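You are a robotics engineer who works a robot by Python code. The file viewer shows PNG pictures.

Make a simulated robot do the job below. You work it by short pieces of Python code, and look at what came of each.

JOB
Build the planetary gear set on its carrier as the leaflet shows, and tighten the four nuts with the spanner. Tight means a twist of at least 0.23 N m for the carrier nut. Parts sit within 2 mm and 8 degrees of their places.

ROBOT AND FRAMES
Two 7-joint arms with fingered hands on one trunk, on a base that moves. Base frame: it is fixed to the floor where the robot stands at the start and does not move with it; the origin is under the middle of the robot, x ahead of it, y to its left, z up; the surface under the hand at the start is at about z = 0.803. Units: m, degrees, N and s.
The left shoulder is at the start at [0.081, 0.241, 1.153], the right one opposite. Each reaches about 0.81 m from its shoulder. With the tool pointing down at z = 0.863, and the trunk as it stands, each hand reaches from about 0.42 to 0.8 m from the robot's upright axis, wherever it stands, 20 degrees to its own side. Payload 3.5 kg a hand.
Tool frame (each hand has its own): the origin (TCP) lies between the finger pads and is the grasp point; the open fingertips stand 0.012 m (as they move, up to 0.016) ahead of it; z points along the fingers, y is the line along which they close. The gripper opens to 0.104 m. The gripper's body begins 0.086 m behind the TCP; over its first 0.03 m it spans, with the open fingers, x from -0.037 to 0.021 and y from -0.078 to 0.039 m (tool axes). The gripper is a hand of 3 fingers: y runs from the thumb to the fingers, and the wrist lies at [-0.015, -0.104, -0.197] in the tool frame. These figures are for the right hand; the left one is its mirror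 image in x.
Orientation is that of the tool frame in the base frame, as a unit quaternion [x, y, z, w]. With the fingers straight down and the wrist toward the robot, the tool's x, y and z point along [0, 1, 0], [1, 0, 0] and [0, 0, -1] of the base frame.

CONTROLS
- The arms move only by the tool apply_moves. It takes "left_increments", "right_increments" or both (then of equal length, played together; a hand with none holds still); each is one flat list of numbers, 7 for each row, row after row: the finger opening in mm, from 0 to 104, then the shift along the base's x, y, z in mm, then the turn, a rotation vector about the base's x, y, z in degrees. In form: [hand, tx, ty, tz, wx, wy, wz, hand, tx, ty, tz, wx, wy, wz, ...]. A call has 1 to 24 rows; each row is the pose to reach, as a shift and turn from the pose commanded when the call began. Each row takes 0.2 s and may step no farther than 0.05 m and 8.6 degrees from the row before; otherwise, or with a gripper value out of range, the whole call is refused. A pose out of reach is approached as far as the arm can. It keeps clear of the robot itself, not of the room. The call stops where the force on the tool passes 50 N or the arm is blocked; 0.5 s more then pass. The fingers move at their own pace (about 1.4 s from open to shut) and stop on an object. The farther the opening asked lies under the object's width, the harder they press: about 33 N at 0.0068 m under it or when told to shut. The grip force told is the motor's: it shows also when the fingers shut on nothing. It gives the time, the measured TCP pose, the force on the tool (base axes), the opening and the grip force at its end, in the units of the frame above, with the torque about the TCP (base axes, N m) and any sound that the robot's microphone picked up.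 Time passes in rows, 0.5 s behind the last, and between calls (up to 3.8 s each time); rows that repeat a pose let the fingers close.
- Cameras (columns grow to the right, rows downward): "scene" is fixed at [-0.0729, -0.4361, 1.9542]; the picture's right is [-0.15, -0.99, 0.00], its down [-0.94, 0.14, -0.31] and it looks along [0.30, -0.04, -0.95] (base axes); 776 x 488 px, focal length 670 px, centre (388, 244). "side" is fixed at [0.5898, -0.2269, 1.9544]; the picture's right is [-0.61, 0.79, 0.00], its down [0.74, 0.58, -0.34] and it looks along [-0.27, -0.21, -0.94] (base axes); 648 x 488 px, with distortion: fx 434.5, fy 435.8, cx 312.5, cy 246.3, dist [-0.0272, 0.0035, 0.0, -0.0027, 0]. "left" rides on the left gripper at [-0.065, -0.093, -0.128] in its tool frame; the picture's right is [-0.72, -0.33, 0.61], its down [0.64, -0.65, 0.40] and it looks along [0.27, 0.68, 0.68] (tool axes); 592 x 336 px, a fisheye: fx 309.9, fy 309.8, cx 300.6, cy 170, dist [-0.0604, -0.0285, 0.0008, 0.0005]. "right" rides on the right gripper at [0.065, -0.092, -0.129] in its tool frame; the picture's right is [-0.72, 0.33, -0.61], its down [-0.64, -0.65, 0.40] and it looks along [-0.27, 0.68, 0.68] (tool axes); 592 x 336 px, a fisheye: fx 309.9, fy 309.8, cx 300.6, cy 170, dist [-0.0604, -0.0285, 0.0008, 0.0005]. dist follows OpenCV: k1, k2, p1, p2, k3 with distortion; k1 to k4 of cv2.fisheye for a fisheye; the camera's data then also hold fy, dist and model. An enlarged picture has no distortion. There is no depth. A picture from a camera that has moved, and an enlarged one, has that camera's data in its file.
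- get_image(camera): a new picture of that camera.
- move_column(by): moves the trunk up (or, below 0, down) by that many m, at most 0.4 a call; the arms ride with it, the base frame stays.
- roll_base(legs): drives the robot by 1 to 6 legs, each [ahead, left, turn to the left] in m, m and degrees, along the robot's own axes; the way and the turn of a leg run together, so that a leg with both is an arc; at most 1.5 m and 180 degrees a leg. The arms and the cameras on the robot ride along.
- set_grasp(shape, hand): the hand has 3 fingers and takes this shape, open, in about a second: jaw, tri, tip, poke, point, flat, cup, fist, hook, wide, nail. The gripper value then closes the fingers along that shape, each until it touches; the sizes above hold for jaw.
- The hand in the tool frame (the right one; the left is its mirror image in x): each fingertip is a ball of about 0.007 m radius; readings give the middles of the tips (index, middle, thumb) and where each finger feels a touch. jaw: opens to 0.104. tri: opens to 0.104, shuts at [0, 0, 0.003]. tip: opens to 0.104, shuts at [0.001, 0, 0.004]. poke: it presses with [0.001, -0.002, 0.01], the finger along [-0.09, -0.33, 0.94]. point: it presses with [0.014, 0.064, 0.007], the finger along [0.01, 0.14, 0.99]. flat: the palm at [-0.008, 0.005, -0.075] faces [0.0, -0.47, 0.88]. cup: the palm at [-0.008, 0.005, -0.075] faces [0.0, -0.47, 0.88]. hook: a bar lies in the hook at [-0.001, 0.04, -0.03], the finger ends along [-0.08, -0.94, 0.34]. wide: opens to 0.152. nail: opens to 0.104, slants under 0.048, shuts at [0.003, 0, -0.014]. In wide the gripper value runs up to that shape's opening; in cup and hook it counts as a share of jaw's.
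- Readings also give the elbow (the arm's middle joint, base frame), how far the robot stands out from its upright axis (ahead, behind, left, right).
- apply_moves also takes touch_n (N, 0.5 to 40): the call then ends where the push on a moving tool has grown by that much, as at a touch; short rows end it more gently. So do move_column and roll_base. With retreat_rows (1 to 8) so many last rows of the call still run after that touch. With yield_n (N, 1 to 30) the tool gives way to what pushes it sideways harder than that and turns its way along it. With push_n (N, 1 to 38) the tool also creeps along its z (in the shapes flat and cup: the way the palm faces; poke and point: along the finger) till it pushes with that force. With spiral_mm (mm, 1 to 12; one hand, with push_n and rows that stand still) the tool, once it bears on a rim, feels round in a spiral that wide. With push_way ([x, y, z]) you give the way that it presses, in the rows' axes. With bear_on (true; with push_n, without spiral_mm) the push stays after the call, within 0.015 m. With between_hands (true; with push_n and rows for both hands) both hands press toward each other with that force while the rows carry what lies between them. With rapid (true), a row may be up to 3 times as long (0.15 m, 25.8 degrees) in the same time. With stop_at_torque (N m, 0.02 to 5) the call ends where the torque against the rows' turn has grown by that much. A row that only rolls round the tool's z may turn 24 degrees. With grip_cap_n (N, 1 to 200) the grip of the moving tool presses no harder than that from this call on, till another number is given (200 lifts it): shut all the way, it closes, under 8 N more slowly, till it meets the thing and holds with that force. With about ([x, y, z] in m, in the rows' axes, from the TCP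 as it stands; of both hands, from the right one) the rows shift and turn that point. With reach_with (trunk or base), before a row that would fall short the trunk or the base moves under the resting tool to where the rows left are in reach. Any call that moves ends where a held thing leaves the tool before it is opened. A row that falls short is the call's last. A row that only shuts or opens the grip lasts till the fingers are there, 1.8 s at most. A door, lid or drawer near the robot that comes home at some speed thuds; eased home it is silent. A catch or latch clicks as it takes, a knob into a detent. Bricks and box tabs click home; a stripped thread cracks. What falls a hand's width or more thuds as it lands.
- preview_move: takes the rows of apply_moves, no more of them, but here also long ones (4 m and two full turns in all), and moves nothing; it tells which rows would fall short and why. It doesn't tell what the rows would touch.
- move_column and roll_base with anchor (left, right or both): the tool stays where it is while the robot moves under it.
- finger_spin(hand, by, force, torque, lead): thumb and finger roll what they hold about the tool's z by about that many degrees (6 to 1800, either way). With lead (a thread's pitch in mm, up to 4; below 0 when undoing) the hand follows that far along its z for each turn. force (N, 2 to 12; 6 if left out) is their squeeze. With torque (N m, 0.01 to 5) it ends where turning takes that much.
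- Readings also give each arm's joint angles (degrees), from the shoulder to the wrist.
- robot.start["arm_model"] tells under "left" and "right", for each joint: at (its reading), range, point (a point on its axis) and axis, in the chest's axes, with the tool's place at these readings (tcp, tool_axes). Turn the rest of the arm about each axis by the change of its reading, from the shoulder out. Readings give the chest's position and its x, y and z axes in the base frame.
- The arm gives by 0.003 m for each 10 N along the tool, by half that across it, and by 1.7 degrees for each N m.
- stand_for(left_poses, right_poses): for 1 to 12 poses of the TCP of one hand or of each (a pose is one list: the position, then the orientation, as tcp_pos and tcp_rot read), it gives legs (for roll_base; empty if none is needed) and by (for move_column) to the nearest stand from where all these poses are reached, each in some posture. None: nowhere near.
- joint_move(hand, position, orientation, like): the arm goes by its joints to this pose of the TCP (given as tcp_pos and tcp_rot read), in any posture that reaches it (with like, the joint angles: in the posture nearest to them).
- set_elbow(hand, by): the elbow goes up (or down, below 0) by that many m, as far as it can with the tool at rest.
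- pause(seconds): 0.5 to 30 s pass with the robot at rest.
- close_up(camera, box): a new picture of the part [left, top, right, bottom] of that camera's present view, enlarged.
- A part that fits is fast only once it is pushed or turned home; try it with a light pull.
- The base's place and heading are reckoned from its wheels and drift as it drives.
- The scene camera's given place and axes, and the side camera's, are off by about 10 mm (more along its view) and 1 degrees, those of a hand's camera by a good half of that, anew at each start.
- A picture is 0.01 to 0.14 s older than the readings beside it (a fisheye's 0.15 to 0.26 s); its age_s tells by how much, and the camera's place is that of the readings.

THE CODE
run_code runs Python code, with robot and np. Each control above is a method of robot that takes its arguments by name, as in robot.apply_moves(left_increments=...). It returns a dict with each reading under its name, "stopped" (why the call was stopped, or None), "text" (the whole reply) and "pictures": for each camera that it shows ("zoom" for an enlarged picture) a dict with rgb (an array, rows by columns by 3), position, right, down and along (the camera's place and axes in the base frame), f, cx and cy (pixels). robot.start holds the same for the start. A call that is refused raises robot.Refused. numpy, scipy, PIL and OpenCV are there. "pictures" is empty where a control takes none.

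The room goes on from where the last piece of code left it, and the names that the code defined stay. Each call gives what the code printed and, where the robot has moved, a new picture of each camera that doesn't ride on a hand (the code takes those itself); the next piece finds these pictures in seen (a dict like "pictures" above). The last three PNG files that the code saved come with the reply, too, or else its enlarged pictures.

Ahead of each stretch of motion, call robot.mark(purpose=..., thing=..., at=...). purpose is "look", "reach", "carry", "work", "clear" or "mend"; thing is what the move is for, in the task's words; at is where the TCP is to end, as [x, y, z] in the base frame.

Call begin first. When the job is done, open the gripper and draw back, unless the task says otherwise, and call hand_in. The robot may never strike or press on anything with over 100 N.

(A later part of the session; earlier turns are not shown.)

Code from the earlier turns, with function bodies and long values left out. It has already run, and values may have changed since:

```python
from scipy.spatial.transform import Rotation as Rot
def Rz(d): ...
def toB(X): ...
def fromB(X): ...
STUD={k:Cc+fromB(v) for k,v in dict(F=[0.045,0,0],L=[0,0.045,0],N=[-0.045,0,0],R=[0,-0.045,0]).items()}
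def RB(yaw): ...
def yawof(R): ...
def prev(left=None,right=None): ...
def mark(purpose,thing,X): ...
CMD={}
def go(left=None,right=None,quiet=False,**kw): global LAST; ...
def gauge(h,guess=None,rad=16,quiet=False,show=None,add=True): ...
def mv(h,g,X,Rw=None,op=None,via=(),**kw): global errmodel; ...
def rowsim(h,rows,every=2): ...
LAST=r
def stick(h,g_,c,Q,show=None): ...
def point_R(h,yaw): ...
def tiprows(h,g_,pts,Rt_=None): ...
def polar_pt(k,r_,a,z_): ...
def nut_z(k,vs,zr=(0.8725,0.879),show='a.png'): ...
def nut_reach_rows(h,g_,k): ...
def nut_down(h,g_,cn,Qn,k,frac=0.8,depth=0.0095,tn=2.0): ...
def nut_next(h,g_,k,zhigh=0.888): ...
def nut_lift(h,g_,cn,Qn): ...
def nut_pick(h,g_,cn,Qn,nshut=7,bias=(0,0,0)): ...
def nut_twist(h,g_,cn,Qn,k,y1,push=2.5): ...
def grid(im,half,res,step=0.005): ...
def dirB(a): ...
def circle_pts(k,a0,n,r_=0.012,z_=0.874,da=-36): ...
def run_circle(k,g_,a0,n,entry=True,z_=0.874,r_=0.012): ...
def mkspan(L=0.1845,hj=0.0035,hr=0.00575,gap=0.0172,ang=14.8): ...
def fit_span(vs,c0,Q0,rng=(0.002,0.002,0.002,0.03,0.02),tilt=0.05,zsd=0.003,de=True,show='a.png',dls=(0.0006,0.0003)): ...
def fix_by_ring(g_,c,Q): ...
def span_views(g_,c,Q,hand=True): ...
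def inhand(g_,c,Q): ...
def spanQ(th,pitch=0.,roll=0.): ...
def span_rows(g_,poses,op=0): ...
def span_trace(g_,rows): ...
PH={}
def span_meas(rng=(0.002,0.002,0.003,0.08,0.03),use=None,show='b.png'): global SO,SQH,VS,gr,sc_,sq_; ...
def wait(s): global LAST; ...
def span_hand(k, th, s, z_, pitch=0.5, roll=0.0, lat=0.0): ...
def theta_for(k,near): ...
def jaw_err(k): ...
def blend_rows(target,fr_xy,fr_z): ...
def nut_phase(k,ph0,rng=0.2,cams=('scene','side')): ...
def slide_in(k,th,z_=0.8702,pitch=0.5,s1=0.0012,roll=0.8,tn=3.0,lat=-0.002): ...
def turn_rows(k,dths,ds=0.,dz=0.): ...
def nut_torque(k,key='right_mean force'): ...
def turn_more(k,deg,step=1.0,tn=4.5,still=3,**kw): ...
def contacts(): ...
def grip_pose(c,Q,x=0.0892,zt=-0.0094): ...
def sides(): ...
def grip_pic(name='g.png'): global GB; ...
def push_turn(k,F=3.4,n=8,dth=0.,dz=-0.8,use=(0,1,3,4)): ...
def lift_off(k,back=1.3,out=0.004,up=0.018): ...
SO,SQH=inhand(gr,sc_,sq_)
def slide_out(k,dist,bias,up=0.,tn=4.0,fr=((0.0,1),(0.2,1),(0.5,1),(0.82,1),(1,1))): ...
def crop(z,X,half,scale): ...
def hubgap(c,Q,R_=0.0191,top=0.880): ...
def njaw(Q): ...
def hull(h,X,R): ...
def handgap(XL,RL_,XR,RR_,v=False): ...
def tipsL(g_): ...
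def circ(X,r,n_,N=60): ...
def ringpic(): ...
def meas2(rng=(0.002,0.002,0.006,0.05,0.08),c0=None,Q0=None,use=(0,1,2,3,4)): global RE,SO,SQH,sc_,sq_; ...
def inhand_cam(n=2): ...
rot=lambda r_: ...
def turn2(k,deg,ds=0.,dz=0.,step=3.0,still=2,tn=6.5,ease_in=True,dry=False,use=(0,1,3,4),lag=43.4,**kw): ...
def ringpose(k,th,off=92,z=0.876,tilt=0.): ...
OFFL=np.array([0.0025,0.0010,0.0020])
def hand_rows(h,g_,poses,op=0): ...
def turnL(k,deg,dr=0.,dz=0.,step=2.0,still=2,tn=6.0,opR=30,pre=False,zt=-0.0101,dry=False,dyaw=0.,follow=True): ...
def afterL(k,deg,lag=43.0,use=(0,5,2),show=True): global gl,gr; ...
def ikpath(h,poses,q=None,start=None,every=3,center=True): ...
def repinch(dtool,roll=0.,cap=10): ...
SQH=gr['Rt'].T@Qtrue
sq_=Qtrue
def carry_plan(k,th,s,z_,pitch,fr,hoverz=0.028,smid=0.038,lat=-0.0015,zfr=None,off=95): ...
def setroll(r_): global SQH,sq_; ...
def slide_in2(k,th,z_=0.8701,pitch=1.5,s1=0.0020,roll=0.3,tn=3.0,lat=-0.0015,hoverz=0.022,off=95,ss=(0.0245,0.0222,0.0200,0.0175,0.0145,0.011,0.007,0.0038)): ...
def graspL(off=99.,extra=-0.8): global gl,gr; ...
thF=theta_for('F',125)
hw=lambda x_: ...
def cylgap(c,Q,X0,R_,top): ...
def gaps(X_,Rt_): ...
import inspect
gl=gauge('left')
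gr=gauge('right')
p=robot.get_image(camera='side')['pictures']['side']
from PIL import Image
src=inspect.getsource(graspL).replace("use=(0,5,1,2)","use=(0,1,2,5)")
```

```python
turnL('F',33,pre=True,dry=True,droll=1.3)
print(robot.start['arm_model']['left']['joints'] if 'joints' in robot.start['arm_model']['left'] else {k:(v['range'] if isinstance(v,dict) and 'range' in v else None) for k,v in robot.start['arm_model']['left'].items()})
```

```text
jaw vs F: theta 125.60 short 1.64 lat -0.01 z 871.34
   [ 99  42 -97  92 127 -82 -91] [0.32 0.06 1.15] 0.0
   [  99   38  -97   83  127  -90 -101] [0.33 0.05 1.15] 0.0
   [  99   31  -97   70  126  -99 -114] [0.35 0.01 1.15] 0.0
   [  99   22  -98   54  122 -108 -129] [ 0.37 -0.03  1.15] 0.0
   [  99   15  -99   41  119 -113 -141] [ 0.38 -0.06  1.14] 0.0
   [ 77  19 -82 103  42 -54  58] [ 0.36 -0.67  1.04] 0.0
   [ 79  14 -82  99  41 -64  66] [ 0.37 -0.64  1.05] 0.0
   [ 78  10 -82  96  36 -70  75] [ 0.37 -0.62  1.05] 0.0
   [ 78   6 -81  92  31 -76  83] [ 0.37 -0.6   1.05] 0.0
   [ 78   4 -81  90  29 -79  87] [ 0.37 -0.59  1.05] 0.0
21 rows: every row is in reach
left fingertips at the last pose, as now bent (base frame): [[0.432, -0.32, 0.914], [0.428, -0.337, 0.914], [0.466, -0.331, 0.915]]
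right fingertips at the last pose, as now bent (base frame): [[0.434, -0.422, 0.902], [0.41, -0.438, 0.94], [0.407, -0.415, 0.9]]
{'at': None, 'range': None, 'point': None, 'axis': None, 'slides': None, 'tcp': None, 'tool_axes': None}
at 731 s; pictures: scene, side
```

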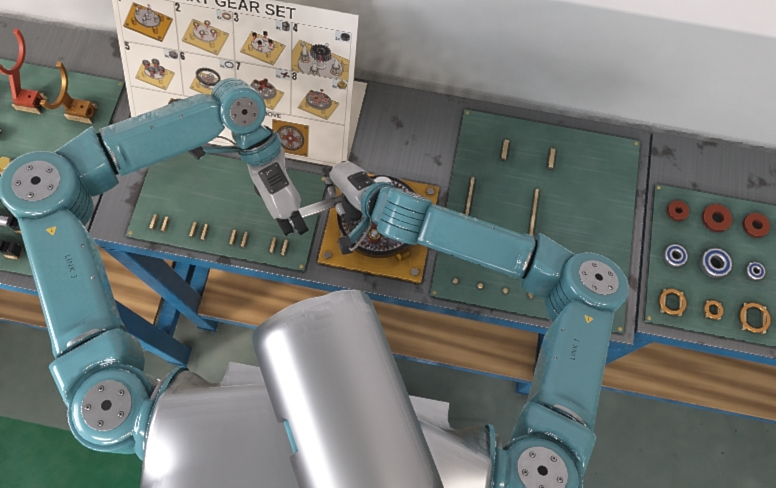

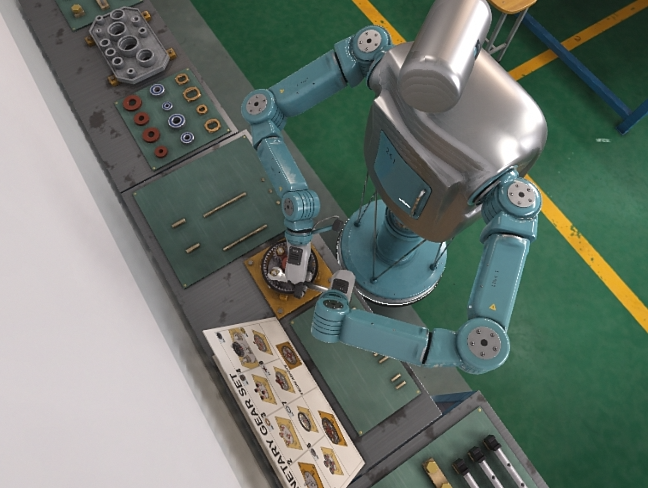

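```python
a=turnL('F',33,pre=True,droll=1.3,step=2.4)
ph=afterL('F',33,use=(0,5,2,1))
print('past finger-tight',PH['F']-ph)
```

```text
jaw vs F: theta 125.60 short 1.64 lat -0.01 z 871.34
  read-cmd [-0.2  0.4  2.2]
  read-cmd [ 0.9  1.1 -0.4]
left t=736.6 B=[ 536.4 -164.4  915.7] yaw=-168.2 tilt=[-0.1  0.1] F=[-0.6  0.5 -0.1] T=[-0.03  0.02  0.  ] open=21.3 gf=5.5 q=[97.9, 16.4, -96.6, 42.9, 117.5, -113.2, -139.3]
right t=736.6 B=[ 541.4 -256.9  880.3] yaw=1.9 tilt=[12.9 -2.5] F=[-0.7  0.1  0.4] T=[-0.   -0.02  0.03] open=29.2 gf=0.0 q=[77.6, 3.4, -80.8, 89.2, 29.4, -79.8, 86.7]
  > left_touch: [[-0.0058, 0.0127, 0.0041], [0.008, 0.0134, 0.0044], [-0.0006, -0.0124, 0.0032]]
  > left joints allow a turn about the tool's z of: [40.0, -290.0]
  > right joints allow a turn about the tool's z of: [70.0, -60.0]
 gauge {'scene': 4, 'side': 2} rms px 0.14 TRUE [ 535.58 -164.18  914.37] yaw -168.38 | -read [ 1.9 -6.1 -5. ] -fk [ 3.6 -6.6 -2.8] -cmd [ 1.7 -5.7 -2.8]
 gauge {'scene': 3, 'side': 4} rms px 0.14 TRUE [ 540.23 -257.56  881.18] yaw 2.0 | -read [-0.3 -7.  -2.9] -fk [ 1.3 -6.8 -3. ] -cmd [ 0.6 -5.9 -3.3]
 span jaw B [ 543.2  -345.09  871.45] ring [ 534.1 -165.1  911. ] theta 92.90 pitch 12.29 roll -4.16 [64, 47, 43, 48] 0.134
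 in hand: jaw [-87.54  -0.6  -10.09] x [ 1.     -0.004   0.0086] y [-0.0041 -0.9998  0.0195]
 ring in left tool [0.61 1.63 3.36] jaw eff (np.float64(92.36), np.float64(0.89))
  grip at x 88.0; mid-plane in tool z: centre -9.34 index side -9.50 thumb side -9.17
  jaw vs F: theta 92.90 short 2.33 lat 0.23 z 871.45
 nut F [-0.01  0.03 -6.33] phase -10.74 ([32, 47], 0.131)
  pinch [ 1.26 -0.95 -9.33] [[-0.0064, 0.0174, 0.0041], [0.0111, 0.0176, 0.0036], [0.0003, -0.0179, 0.0028]]
  left mean tang 0.22 radial 0.12 z 0.03; r x F 0.041 T 0.00; last tang 0.59; right mean [0.44, -0.14, -0.1]
past finger-tight 31.24465056138797
at 737 s; pictures: scene, side, b.png
```

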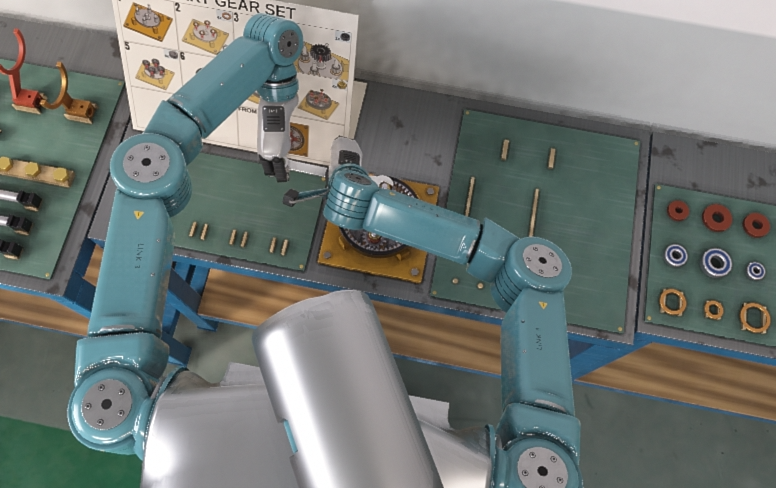

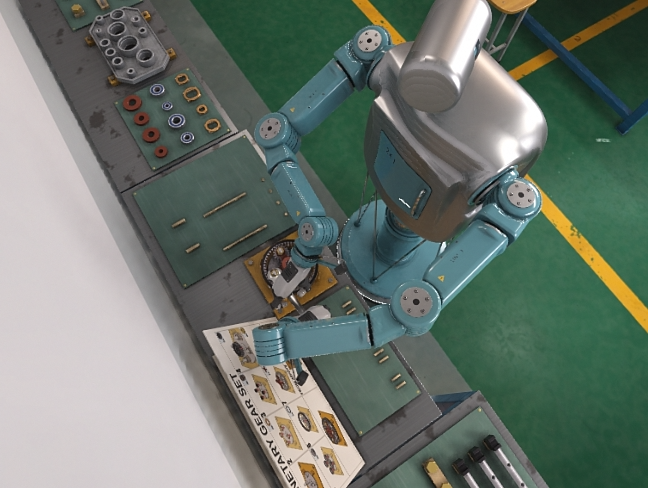

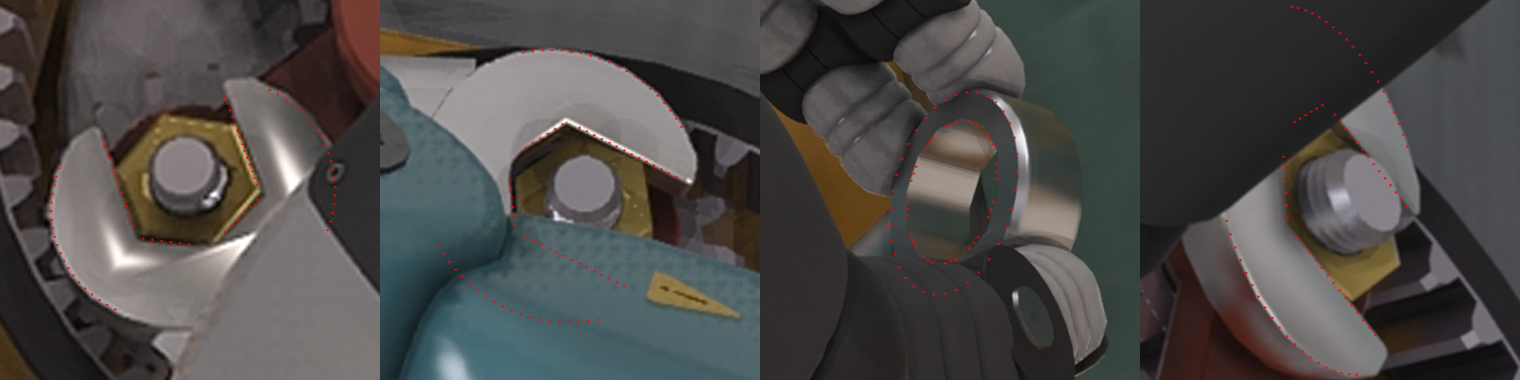

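```python
for use in [(0,5,2,1,4),(0,5,2,1,3),(0,5,2,1,3,4)]:
    meas2(rng=(0.001,0.001,0.002,0.03,0.05),use=use); print('  pinch',np.round((SO+SQH@[0.0888,0,0])*1e3,2))
```

```text
span jaw B [ 543.25 -345.09  871.44] ring [ 534.  -165.1  911. ] theta 92.93 pitch 12.30 roll -4.33 [66, 50, 41, 49, 24] 0.125
 in hand: jaw [-87.54  -0.55 -10.08] x [ 1.     -0.0045  0.0084] y [-0.0047 -0.9997  0.0225]
 ring in left tool [0.61 1.69 3.34] jaw eff (np.float64(92.35), np.float64(1.05))
  grip at x 88.0; mid-plane in tool z: centre -9.34 index side -9.53 thumb side -9.15
  pinch [ 1.25 -0.95 -9.33]
 span jaw B [ 543.28 -345.11  871.4 ] ring [ 534.  -165.1  911. ] theta 92.95 pitch 12.29 roll -4.33 [63, 51, 38, 48, 11] 0.113
 in hand: jaw [-87.57  -0.52 -10.05] x [ 1.     -0.0049  0.0084] y [-0.0051 -0.9997  0.0223]
 ring in left tool [0.63 1.72 3.39] jaw eff (np.float64(92.37), np.float64(1.05))
  grip at x 88.1; mid-plane in tool z: centre -9.30 index side -9.49 thumb side -9.11
  pinch [ 1.22 -0.95 -9.3 ]
 span jaw B [ 543.29 -345.12  871.39] ring [ 534.  -165.1  911. ] theta 92.95 pitch 12.29 roll -4.29 [62, 52, 40, 48, 10, 24] 0.112
 in hand: jaw [-87.58  -0.51 -10.04] x [ 1.     -0.0048  0.0085] y [-0.005  -0.9998  0.0216]
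 ring in left tool [0.64 1.7  3.41] jaw eff (np.float64(92.38), np.float64(1.01))
  grip at x 88.1; mid-plane in tool z: centre -9.29 index side -9.47 thumb side -9.11
  pinch [ 1.21 -0.94 -9.28]
at 737 s; pictures: none, as the robot has not moved
```

```python
repinch([1.5,0.2,0.8],roll=2.2,cap=12)
gl=gauge('left'); gr=gauge('right'); meas2(rng=(0.001,0.001,0.002,0.03,0.05),use=(0,5,2,1,4)); jaw_err('F'); print('  pinch',np.round((SO+SQH@[0.0888,0,0])*1e3,2)); grip_pic()
```

```text
read-cmd [0.3 0.1 2. ]
right t=738.6 B=[ 541.3 -256.3  882.4] yaw=1.5 tilt=[12.8 -4.9] F=[1.6 1.  1.7] T=[-0.02  0.    0.03] open=11.6 gf=11.8 q=[77.4, 3.3, -81.6, 90.2, 26.6, -80.4, 88.4]
  > left_touch: [[-0.0058, 0.0128, 0.0036], [0.0082, 0.014, 0.0049], [-0.0007, -0.0121, 0.0031]]
  > right_touch: [[-0.001, 0.0077, -0.0074], -, [-0.0014, -0.0097, -0.0076]]
  > right joints allow a turn about the tool's z of: [70.0, -60.0]
  tips [[3.7, 13.4, -12.7], [2.7, -14.7, -14.8]] touch [[-1.0, 7.7, -7.4], None, [-1.4, -9.7, -7.6]]
 gauge {'scene': 4, 'side': 2} rms px 0.14 TRUE [ 535.69 -164.27  914.6 ] yaw -168.35 | -read [ 2.  -6.2 -5.1] -fk [ 3.2 -7.  -3.2] -cmd [ 1.8 -5.8 -2.6]
 gauge {'scene': 4, 'side': 4} rms px 0.15 TRUE [ 540.53 -256.17  882.34] yaw 1.48 | -read [ 0.1 -6.2 -3.8] -fk [ 0.5 -6.1 -3.4] -cmd [ 0.4 -6.1 -1.8]
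 span jaw B [ 543.23 -345.12  871.37] ring [ 534.  -165.2  911. ] theta 92.92 pitch 12.31 roll -4.37 [60, 61, 37, 50, 24] 0.113
 in hand: jaw [-89.19  -0.61  -9.14] x [ 1.     -0.0047  0.0068] y [-0.0046 -0.9998 -0.0174]
 ring in left tool [0.54 1.78 3.59] jaw eff (np.float64(92.34), np.float64(1.08))
  grip at x 89.7; mid-plane in tool z: centre -8.53 index side -8.39 thumb side -8.68
  jaw vs F: theta 92.92 short 2.31 lat 0.26 z 871.37
  pinch [-0.4  -1.02 -8.54]
at 739 s; pictures: scene, side, b.png, g.png
```

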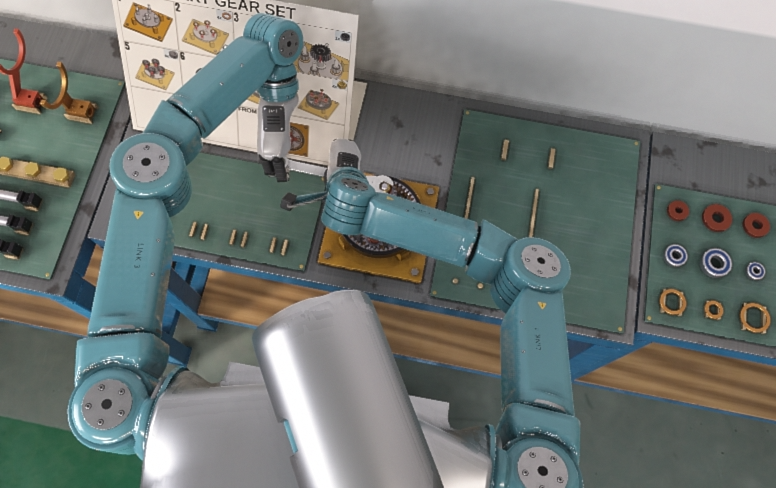

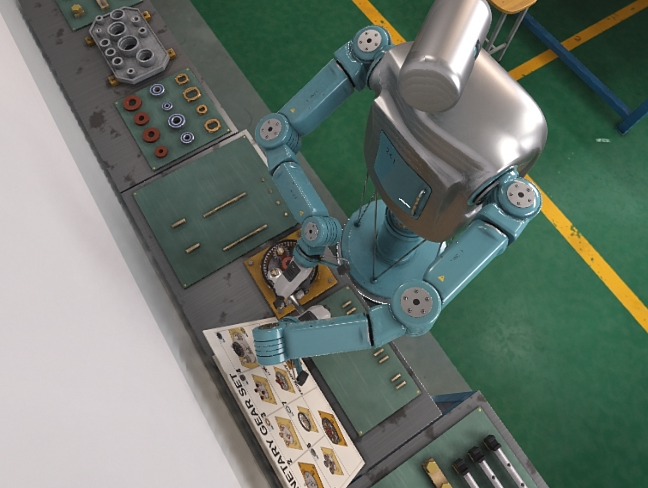

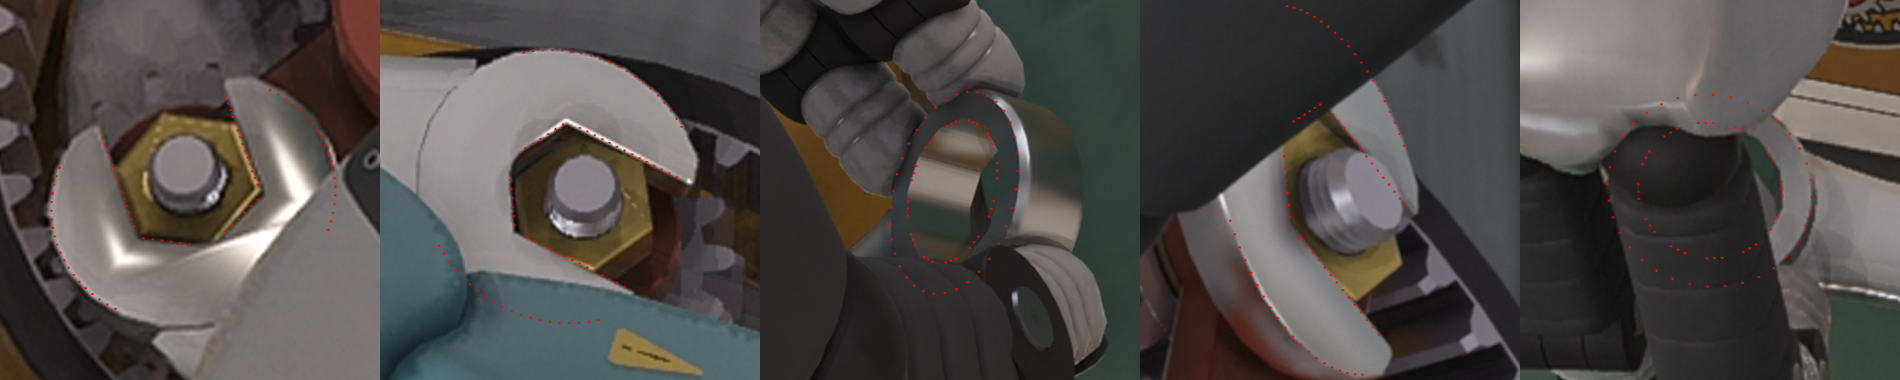

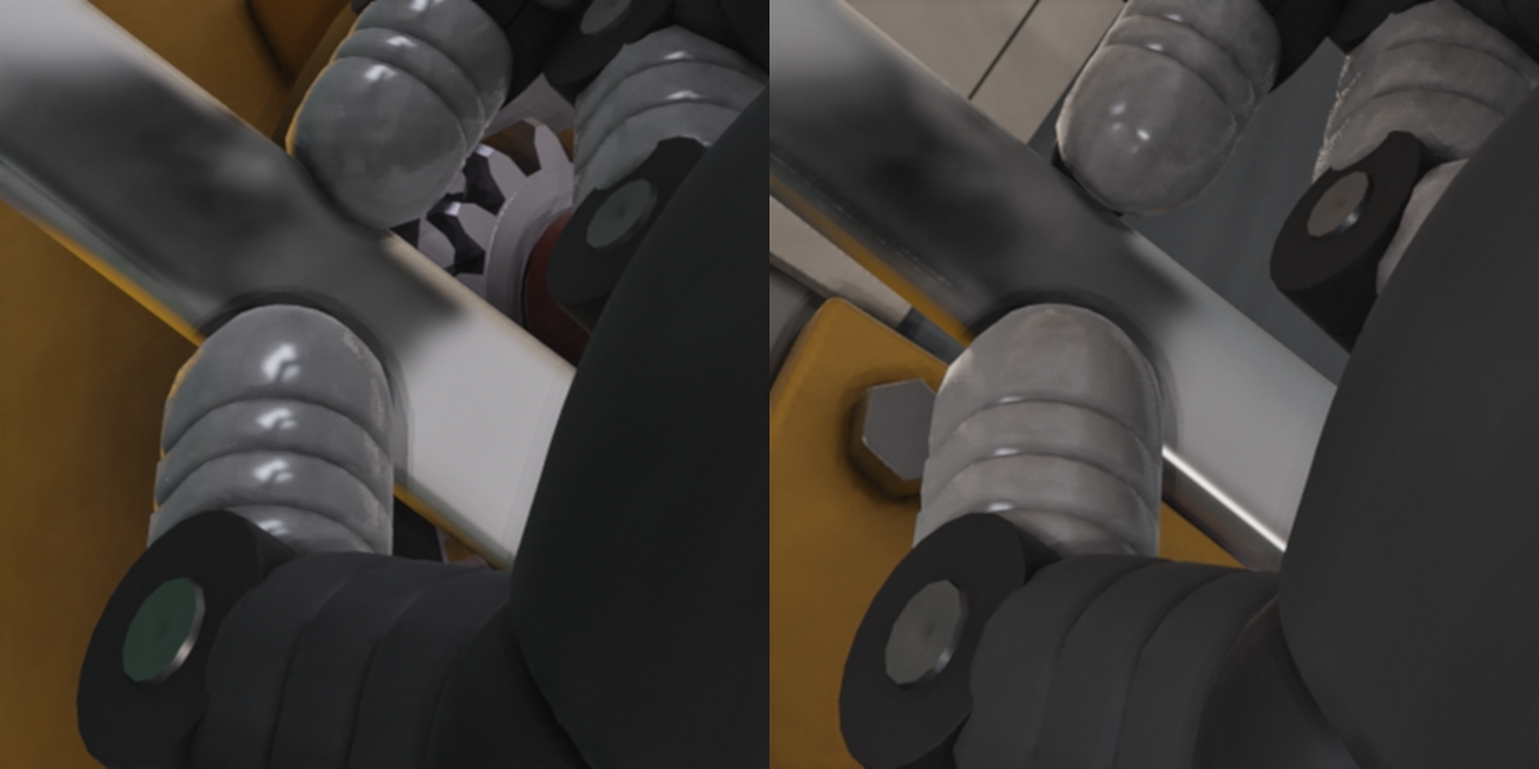

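```python
d=gr['Rt']@np.array([0,0,1.1])
mark('mend','spanner',gr['tcp']+d/1e3); go(right=[[19,*(d*0.5),0,0,0],[19,*d,0,0,0]]); contacts()
gl=gauge('left'); gr=gauge('right'); meas2(rng=(0.001,0.001,0.002,0.03,0.05),use=(0,5,2,1,4)); jaw_err('F'); print('  pinch',np.round((SO+SQH@[0.0888,0,0])*1e3,2))
```

```text
read-cmd [-1.8  0.5  2.2]
right t=739.8 B=[ 539.2 -255.6  881.6] yaw=1.5 tilt=[12.8 -4.7] F=[ 0.8 -0.1 -0.1] T=[ 0.01 -0.04 -0.02] open=19.0 gf=0.0 q=[77.3, 3.2, -81.7, 90.2, 26.6, -80.4, 88.4]
  > left_touch: [[-0.0054, 0.0123, 0.0044], [0.0083, 0.0141, 0.0043], [-0.0013, -0.0123, 0.0029]]
  > right joints allow a turn about the tool's z of: [70.0, -60.0]
  tips [[3.6, 17.1, -13.0], [1.6, -18.3, -14.6]] touch [None, None, None]
 gauge {'scene': 4, 'side': 2} rms px 0.15 TRUE [ 535.65 -164.28  915.15] yaw -168.35 | -read [ 2.2 -7.1 -2.9] -fk [ 3.5 -7.2 -2.7] -cmd [ 1.8 -5.9 -2. ]
 gauge {'scene': 4, 'side': 4} rms px 0.19 TRUE [ 540.01 -255.98  881.47] yaw 1.49 | -read [ 1.6 -6.7 -3.8] -fk [ 1.3 -6.7 -3. ] -cmd [-0.3 -6.2 -1.6]
 span jaw B [ 543.32 -345.    871.12] ring [ 534.  -165.2  911.6] theta 92.96 pitch 12.57 roll -4.57 [60, 64, 36, 48, 26] 0.116
 in hand: jaw [-89.16   0.04  -9.68] x [ 1.     -0.005   0.0017] y [-0.005  -0.9999 -0.0122]
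 ring in left tool [0.61 1.78 3.55] jaw eff (np.float64(92.32), np.float64(1.21))
  grip at x 89.7; mid-plane in tool z: centre -9.53 index side -9.42 thumb side -9.63
  jaw vs F: theta 92.96 short 2.44 lat 0.32 z 871.12
  pinch [-0.36 -0.4  -9.53]
at 740 s; pictures: scene, side, b.png
```

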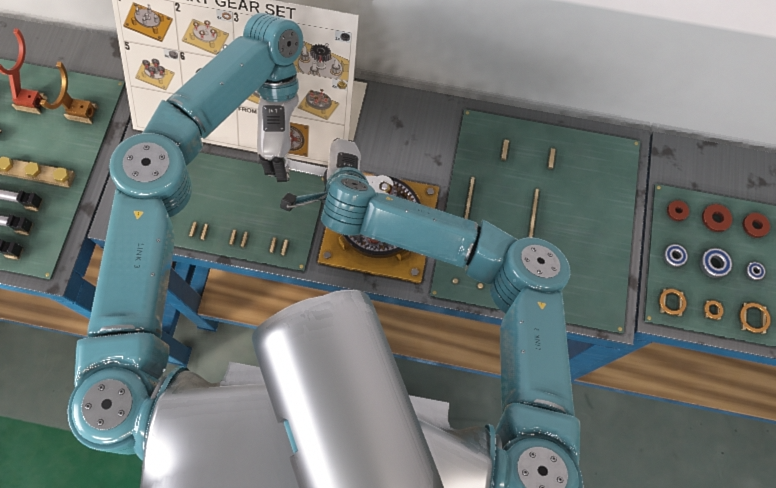

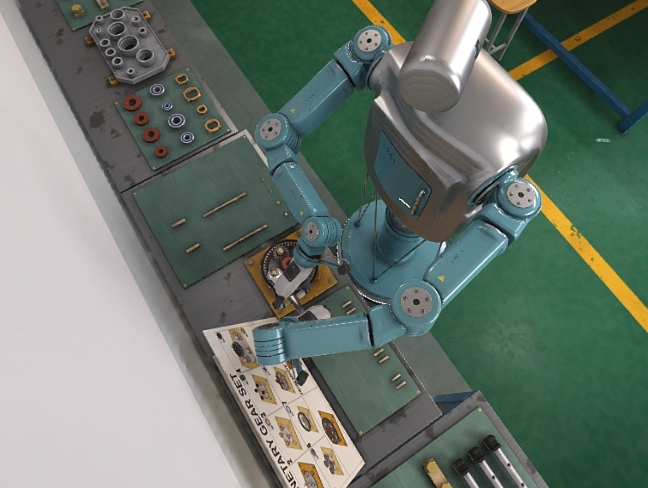

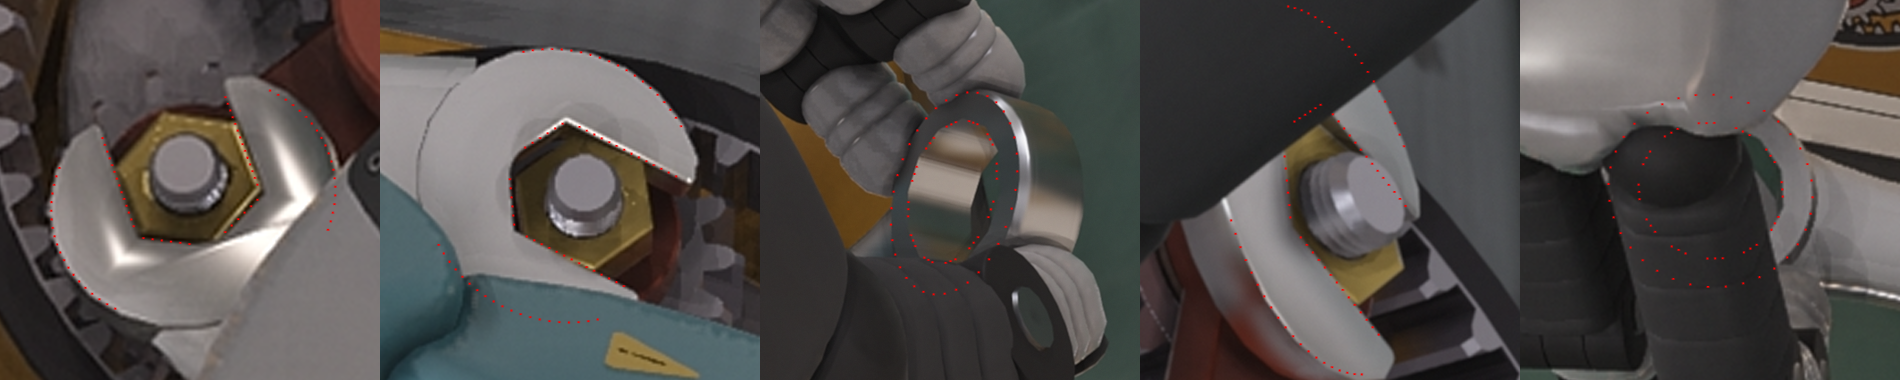

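```python
d=gr['Rt']@np.array([0,0.5,0.5])
mark('reach','spanner',gr['tcp']+d/1e3); go(right=[[18,*d,0,0,0],[0,*d,0,0,0]],grip_cap_n=12); contacts()
gl=gauge('left'); gr=gauge('right'); meas2(rng=(0.001,0.001,0.002,0.03,0.05),use=(0,5,2,1,4)); jaw_err('F'); print('  pinch',np.round((SO+SQH@[0.0888,0,0])*1e3,2)); grip_pic()
```

```text
read-cmd [-1.5  1.   2.4]
right t=741.2 B=[ 540.1 -255.1  881.3] yaw=1.7 tilt=[12.9 -4.9] F=[ 1.2 -0.   1.9] T=[-0.03  0.01 -0.01] open=12.9 gf=8.9 q=[77.3, 3.0, -81.7, 89.9, 26.5, -80.3, 88.3]
  > left_touch: [[-0.0039, 0.0122, 0.0037], [0.0078, 0.0141, 0.0037], [-0.0011, -0.0113, 0.0029]]
  > right_touch: [[-0.0009, 0.0081, -0.0078], -, [0.0, -0.0095, -0.0089]]
  > right joints allow a turn about the tool's z of: [70.0, -60.0]
  tips [[3.1, 13.2, -14.0], [2.9, -15.2, -15.2]] touch [[-0.9, 8.1, -7.8], None, [0.0, -9.5, -8.9]]
 gauge {'scene': 4, 'side': 2} rms px 0.13 TRUE [ 535.68 -164.26  914.86] yaw -168.34 | -read [ 2.3 -7.2 -2.8] -fk [ 3.2 -7.  -2.9] -cmd [ 1.8 -5.8 -2.3]
 gauge {'scene': 4, 'side': 4} rms px 0.13 TRUE [ 540.61 -254.42  881.66] yaw 1.55 | -read [ 1.3 -5.7 -3.3] -fk [ 1.3 -6.1 -2.9] -cmd [-0.2 -4.8 -1. ]
 span jaw B [ 543.34 -344.96  871.01] ring [ 534.1 -165.2  911.3] theta 92.95 pitch 12.51 roll -4.25 [60, 64, 35, 56, 24] 0.106
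 in hand: jaw [-90.68  -0.7   -9.8 ] x [ 1.     -0.0036  0.003 ] y [-0.0036 -0.9998 -0.0194]
 ring in left tool [0.55 1.75 3.56] jaw eff (np.float64(92.39), np.float64(0.92))
  grip at x 91.2; mid-plane in tool z: centre -9.52 index side -9.36 thumb side -9.69
  jaw vs F: theta 92.95 short 2.48 lat 0.34 z 871.01
  pinch [-1.88 -1.02 -9.53]
at 741 s; pictures: scene, side, b.png, g.png
```

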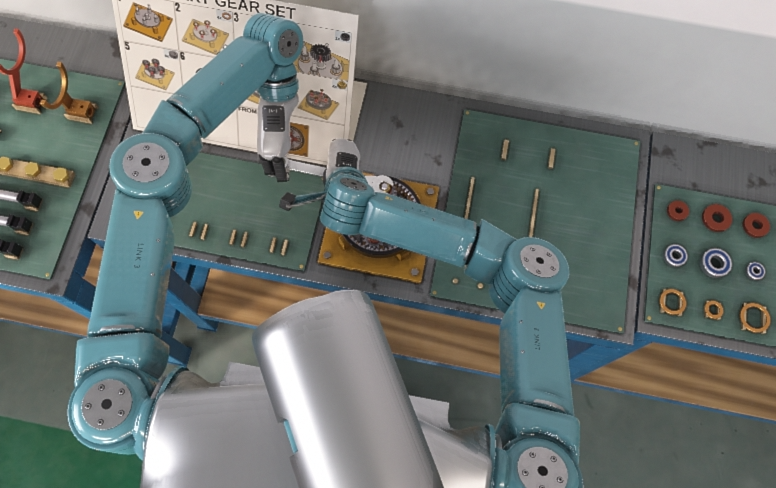

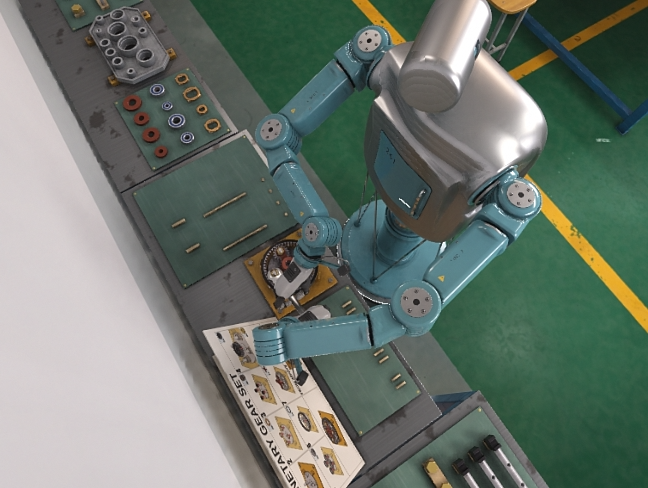

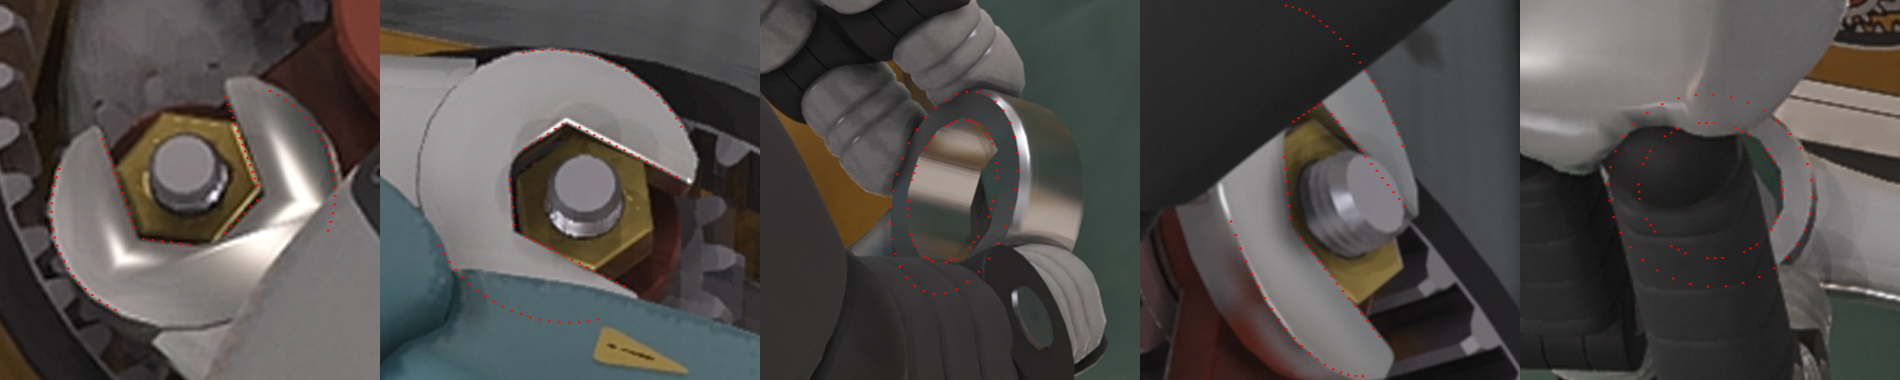

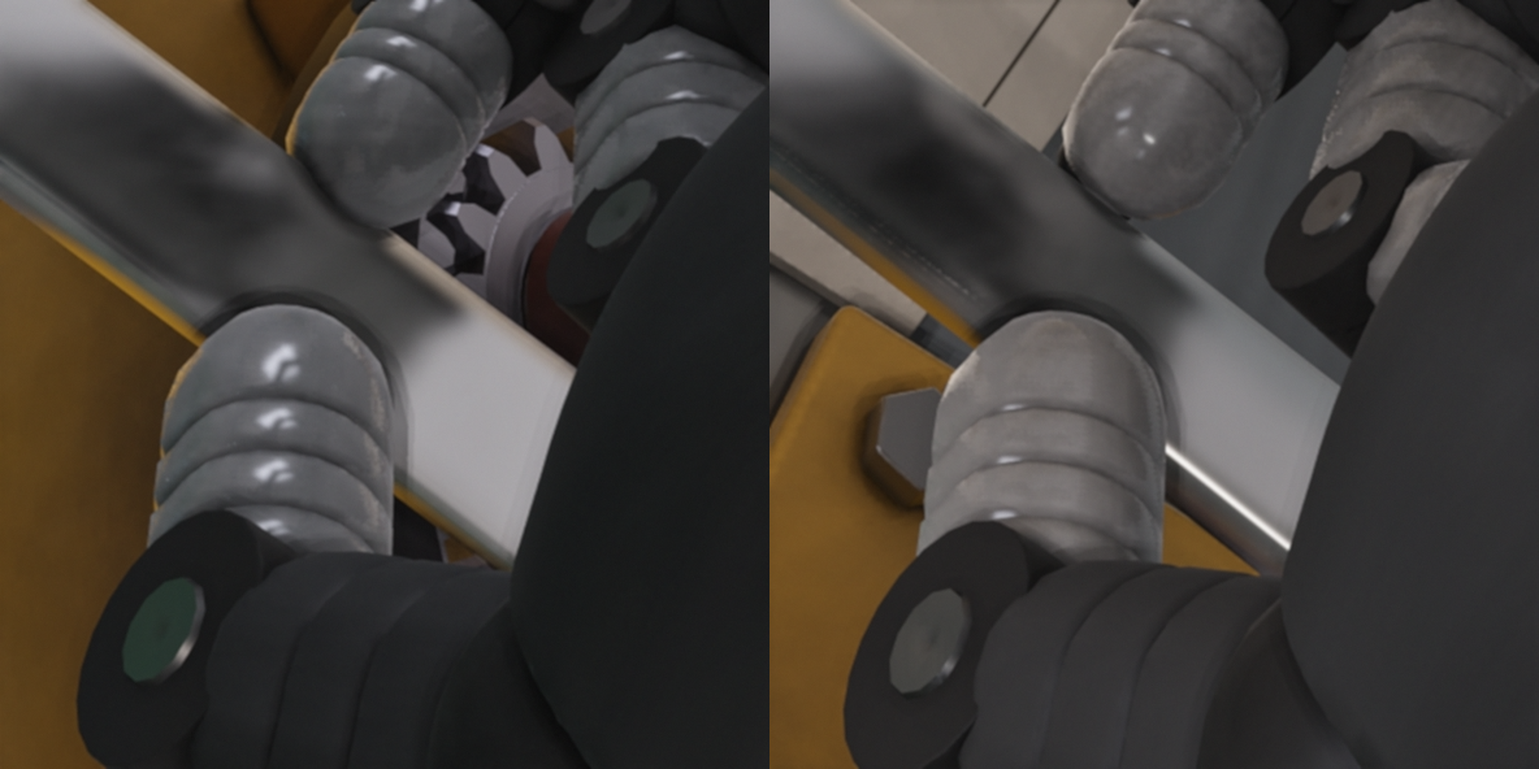

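```python
p0=gl['tcp']; b0=toB(p0)
via=[(p0+[0,0,0.003],CMD['left'][1],42),(p0+[0,0,0.024],CMD['left'][1],42),(fromB(b0+[-0.015,0.04,0.04]),RB(-155),42)]
rows=mv('left',gl,fromB(np.array([0.43,-0.024,0.96])),-45.,42,via=via)
print(np.round(rows,1)); rowsim('left',rows,4); prev(left=rows)
```

```text
[[ 42.   -0.    1.5  18.8   0.   -0.    0.5]
 [ 42.   -0.5  23.3  32.7   0.   -0.1   7.4]
 [ 42.   -2.7  39.   37.    0.   -0.2  15.1]
 [ 42.   -5.7  50.7  39.    0.1  -0.2  22.8]
 [ 42.   -9.   60.9  40.3   0.1  -0.2  30.6]
 [ 42.  -12.4  70.3  41.1   0.1  -0.2  38.3]
 [ 42.  -15.9  79.2  41.6   0.1  -0.2  46. ]
 [ 42.  -19.5  87.9  41.9   0.1  -0.2  53.8]
 [ 42.  -23.1  96.5  42.3   0.1  -0.2  61.5]
 [ 42.  -26.7 105.2  42.7   0.2  -0.2  69.2]
 [ 42.  -30.3 113.8  43.    0.2  -0.2  76.9]
 [ 42.  -33.9 122.5  43.4   0.2  -0.2  84.7]
 [ 42.  -37.5 131.2  43.8   0.2  -0.1  92.4]
 [ 42.  -41.1 139.8  44.1   0.2  -0.1 100.1]
 [ 42.  -44.7 148.5  44.5   0.2  -0.1 107.8]
 [ 42.  -48.3 157.1  44.9   0.2  -0.1 115.6]
 [ 42.  -50.7 162.8  45.1   0.3  -0.1 120.6]
 [ 42.  -51.7 165.4  45.2   0.3  -0.1 122.9]
 [ 42.  -52.  166.   45.2   0.3  -0.1 123.5]]
   [ 100   16  -96   43  118 -115 -138] [ 0.38 -0.06  1.15] 0.0
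   [ 101   39  -93   66  126 -102 -109] [0.33 0.05 1.16] 0.0
   [102  57 -92  85 128 -84 -82] [0.26 0.12 1.16] 0.0
   [104  74 -94 103 120 -66 -54] [0.18 0.16 1.16] 0.0
   [106  87 -96 118 103 -56 -22] [0.12 0.18 1.16] 0.0
   [106  88 -96 120 101 -55 -18] [0.11 0.18 1.16] 0.0
19 rows: every row is in reach
left fingertips at the last pose, as now bent (base frame): [[0.398, -0.181, 0.959], [0.413, -0.174, 0.959], [0.388, -0.147, 0.96]]
at 741 s; pictures: scene, side
```

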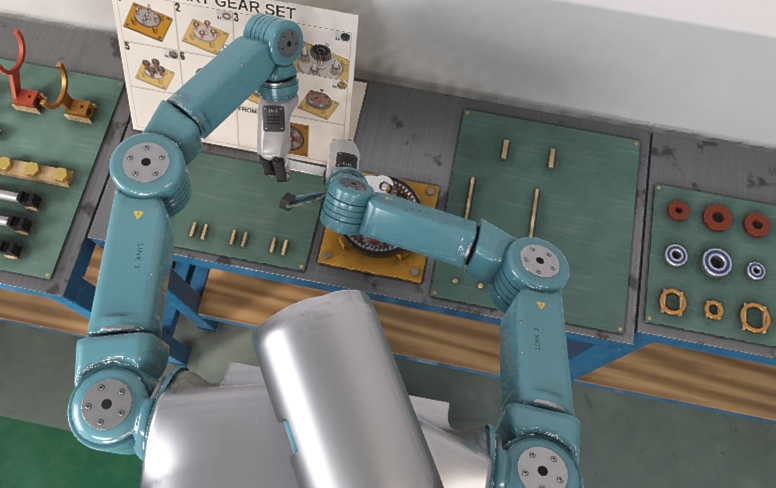

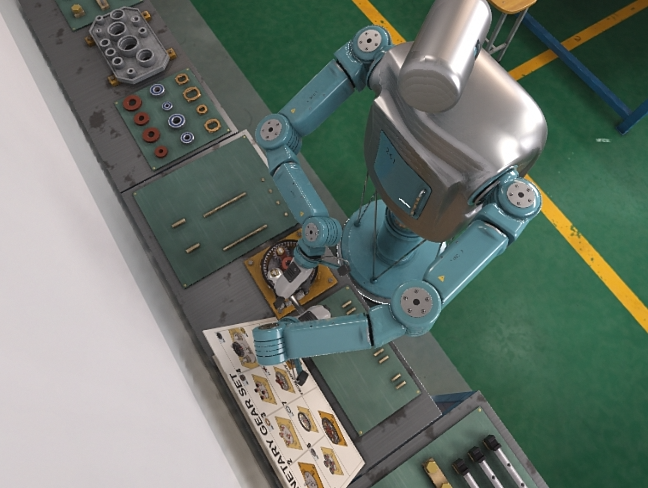

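```python
rows2=np.vstack([[42,0,0,0,0,0,0],[42,0,0.3,7,0,0,0],rows])
gp=[handgap(gl['tcp']+r_[1:4]/1e3,Rot.from_rotvec(np.radians(r_[4:])).as_matrix()@gl['Rt'],gr['tcp'],gr['Rt']) for r_ in rows2]
print(gp)
Q=Rz(-31); print(handgap(gl['tcp']+rows2[-1,1:4]/1e3,Rot.from_rotvec(np.radians(rows2[-1,4:])).as_matrix()@gl['Rt'],STUD['F']+Q@(gr['tcp']-STUD['F']),Q@gr['Rt']))
if min(gp)>8:
    mark('clear','spanner',fromB(np.array([0.43,-0.024,0.96]))); go(left=rows2); contacts(); print(LAST['right_wrist_force'],LAST['right_gripper_force'] if 'right_gripper_force' in LAST else '')
    span_meas(rng=(0.002,0.002,0.003,0.05,0.04),use=[0,1,2,3,4]); jaw_err('F'); print(njaw(sq_)); sides(); grip_pic()
```

```text
[34, 33, 34, 38, 43, 47, 51, 56, 62, 66, 71, 75, 78, 82, 87, 93, 100, 108, 114, 117, 117]
98
  read-cmd [-0.6 -0.4  2.3]
left t=746.6 B=[430.4 -25.2 961. ] yaw=-45.3 tilt=[0.2 0.1] F=[ 0.2  0.4 -0.1] T=[ 0.01 -0.04  0.  ] open=40.1 gf=0.0 q=[104.0, 88.6, -93.5, 119.9, 101.2, -55.3, -18.3]
  > right_touch: [[0.0002, 0.0079, -0.009], -, [-0.0004, -0.0099, -0.008]]
  > left joints allow a turn about the tool's z of: [170.0, -160.0]
  tips [[3.2, 13.5, -12.9], [3.1, -14.5, -14.0]] touch [[0.2, 7.9, -9.0], None, [-0.4, -9.9, -8.0]]
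[-0.6, 0.2, 0.7] 
 gauge {'scene': 4, 'side': 4} rms px 0.12 TRUE [ 540.65 -254.5   880.7 ] yaw 1.48 | -read [ 0.3 -6.5 -4.1] -fk [ 0.5 -7.3 -3.6] -cmd [-0.2 -4.8 -1.9]
 span jaw B [ 543.38 -344.57  871.09] ring [ 533.2 -164.   907.8] theta 93.22 pitch 11.40 roll -4.64 [53, 57, 61, 69, 55] 0.136
 in hand: jaw [-89.98  -0.47 -10.71] x [ 0.9997 -0.0115  0.0224] y [-0.0112 -0.9999 -0.0131]
  jaw vs F: theta 93.22 short 2.88 lat 0.31 z 871.09
(np.float64(92.6), np.float64(1.58))
  grip at x 90.5; mid-plane in tool z: centre -8.68 index side -8.57 thumb side -8.80
at 747 s; pictures: scene, side, b.png, g.png
```

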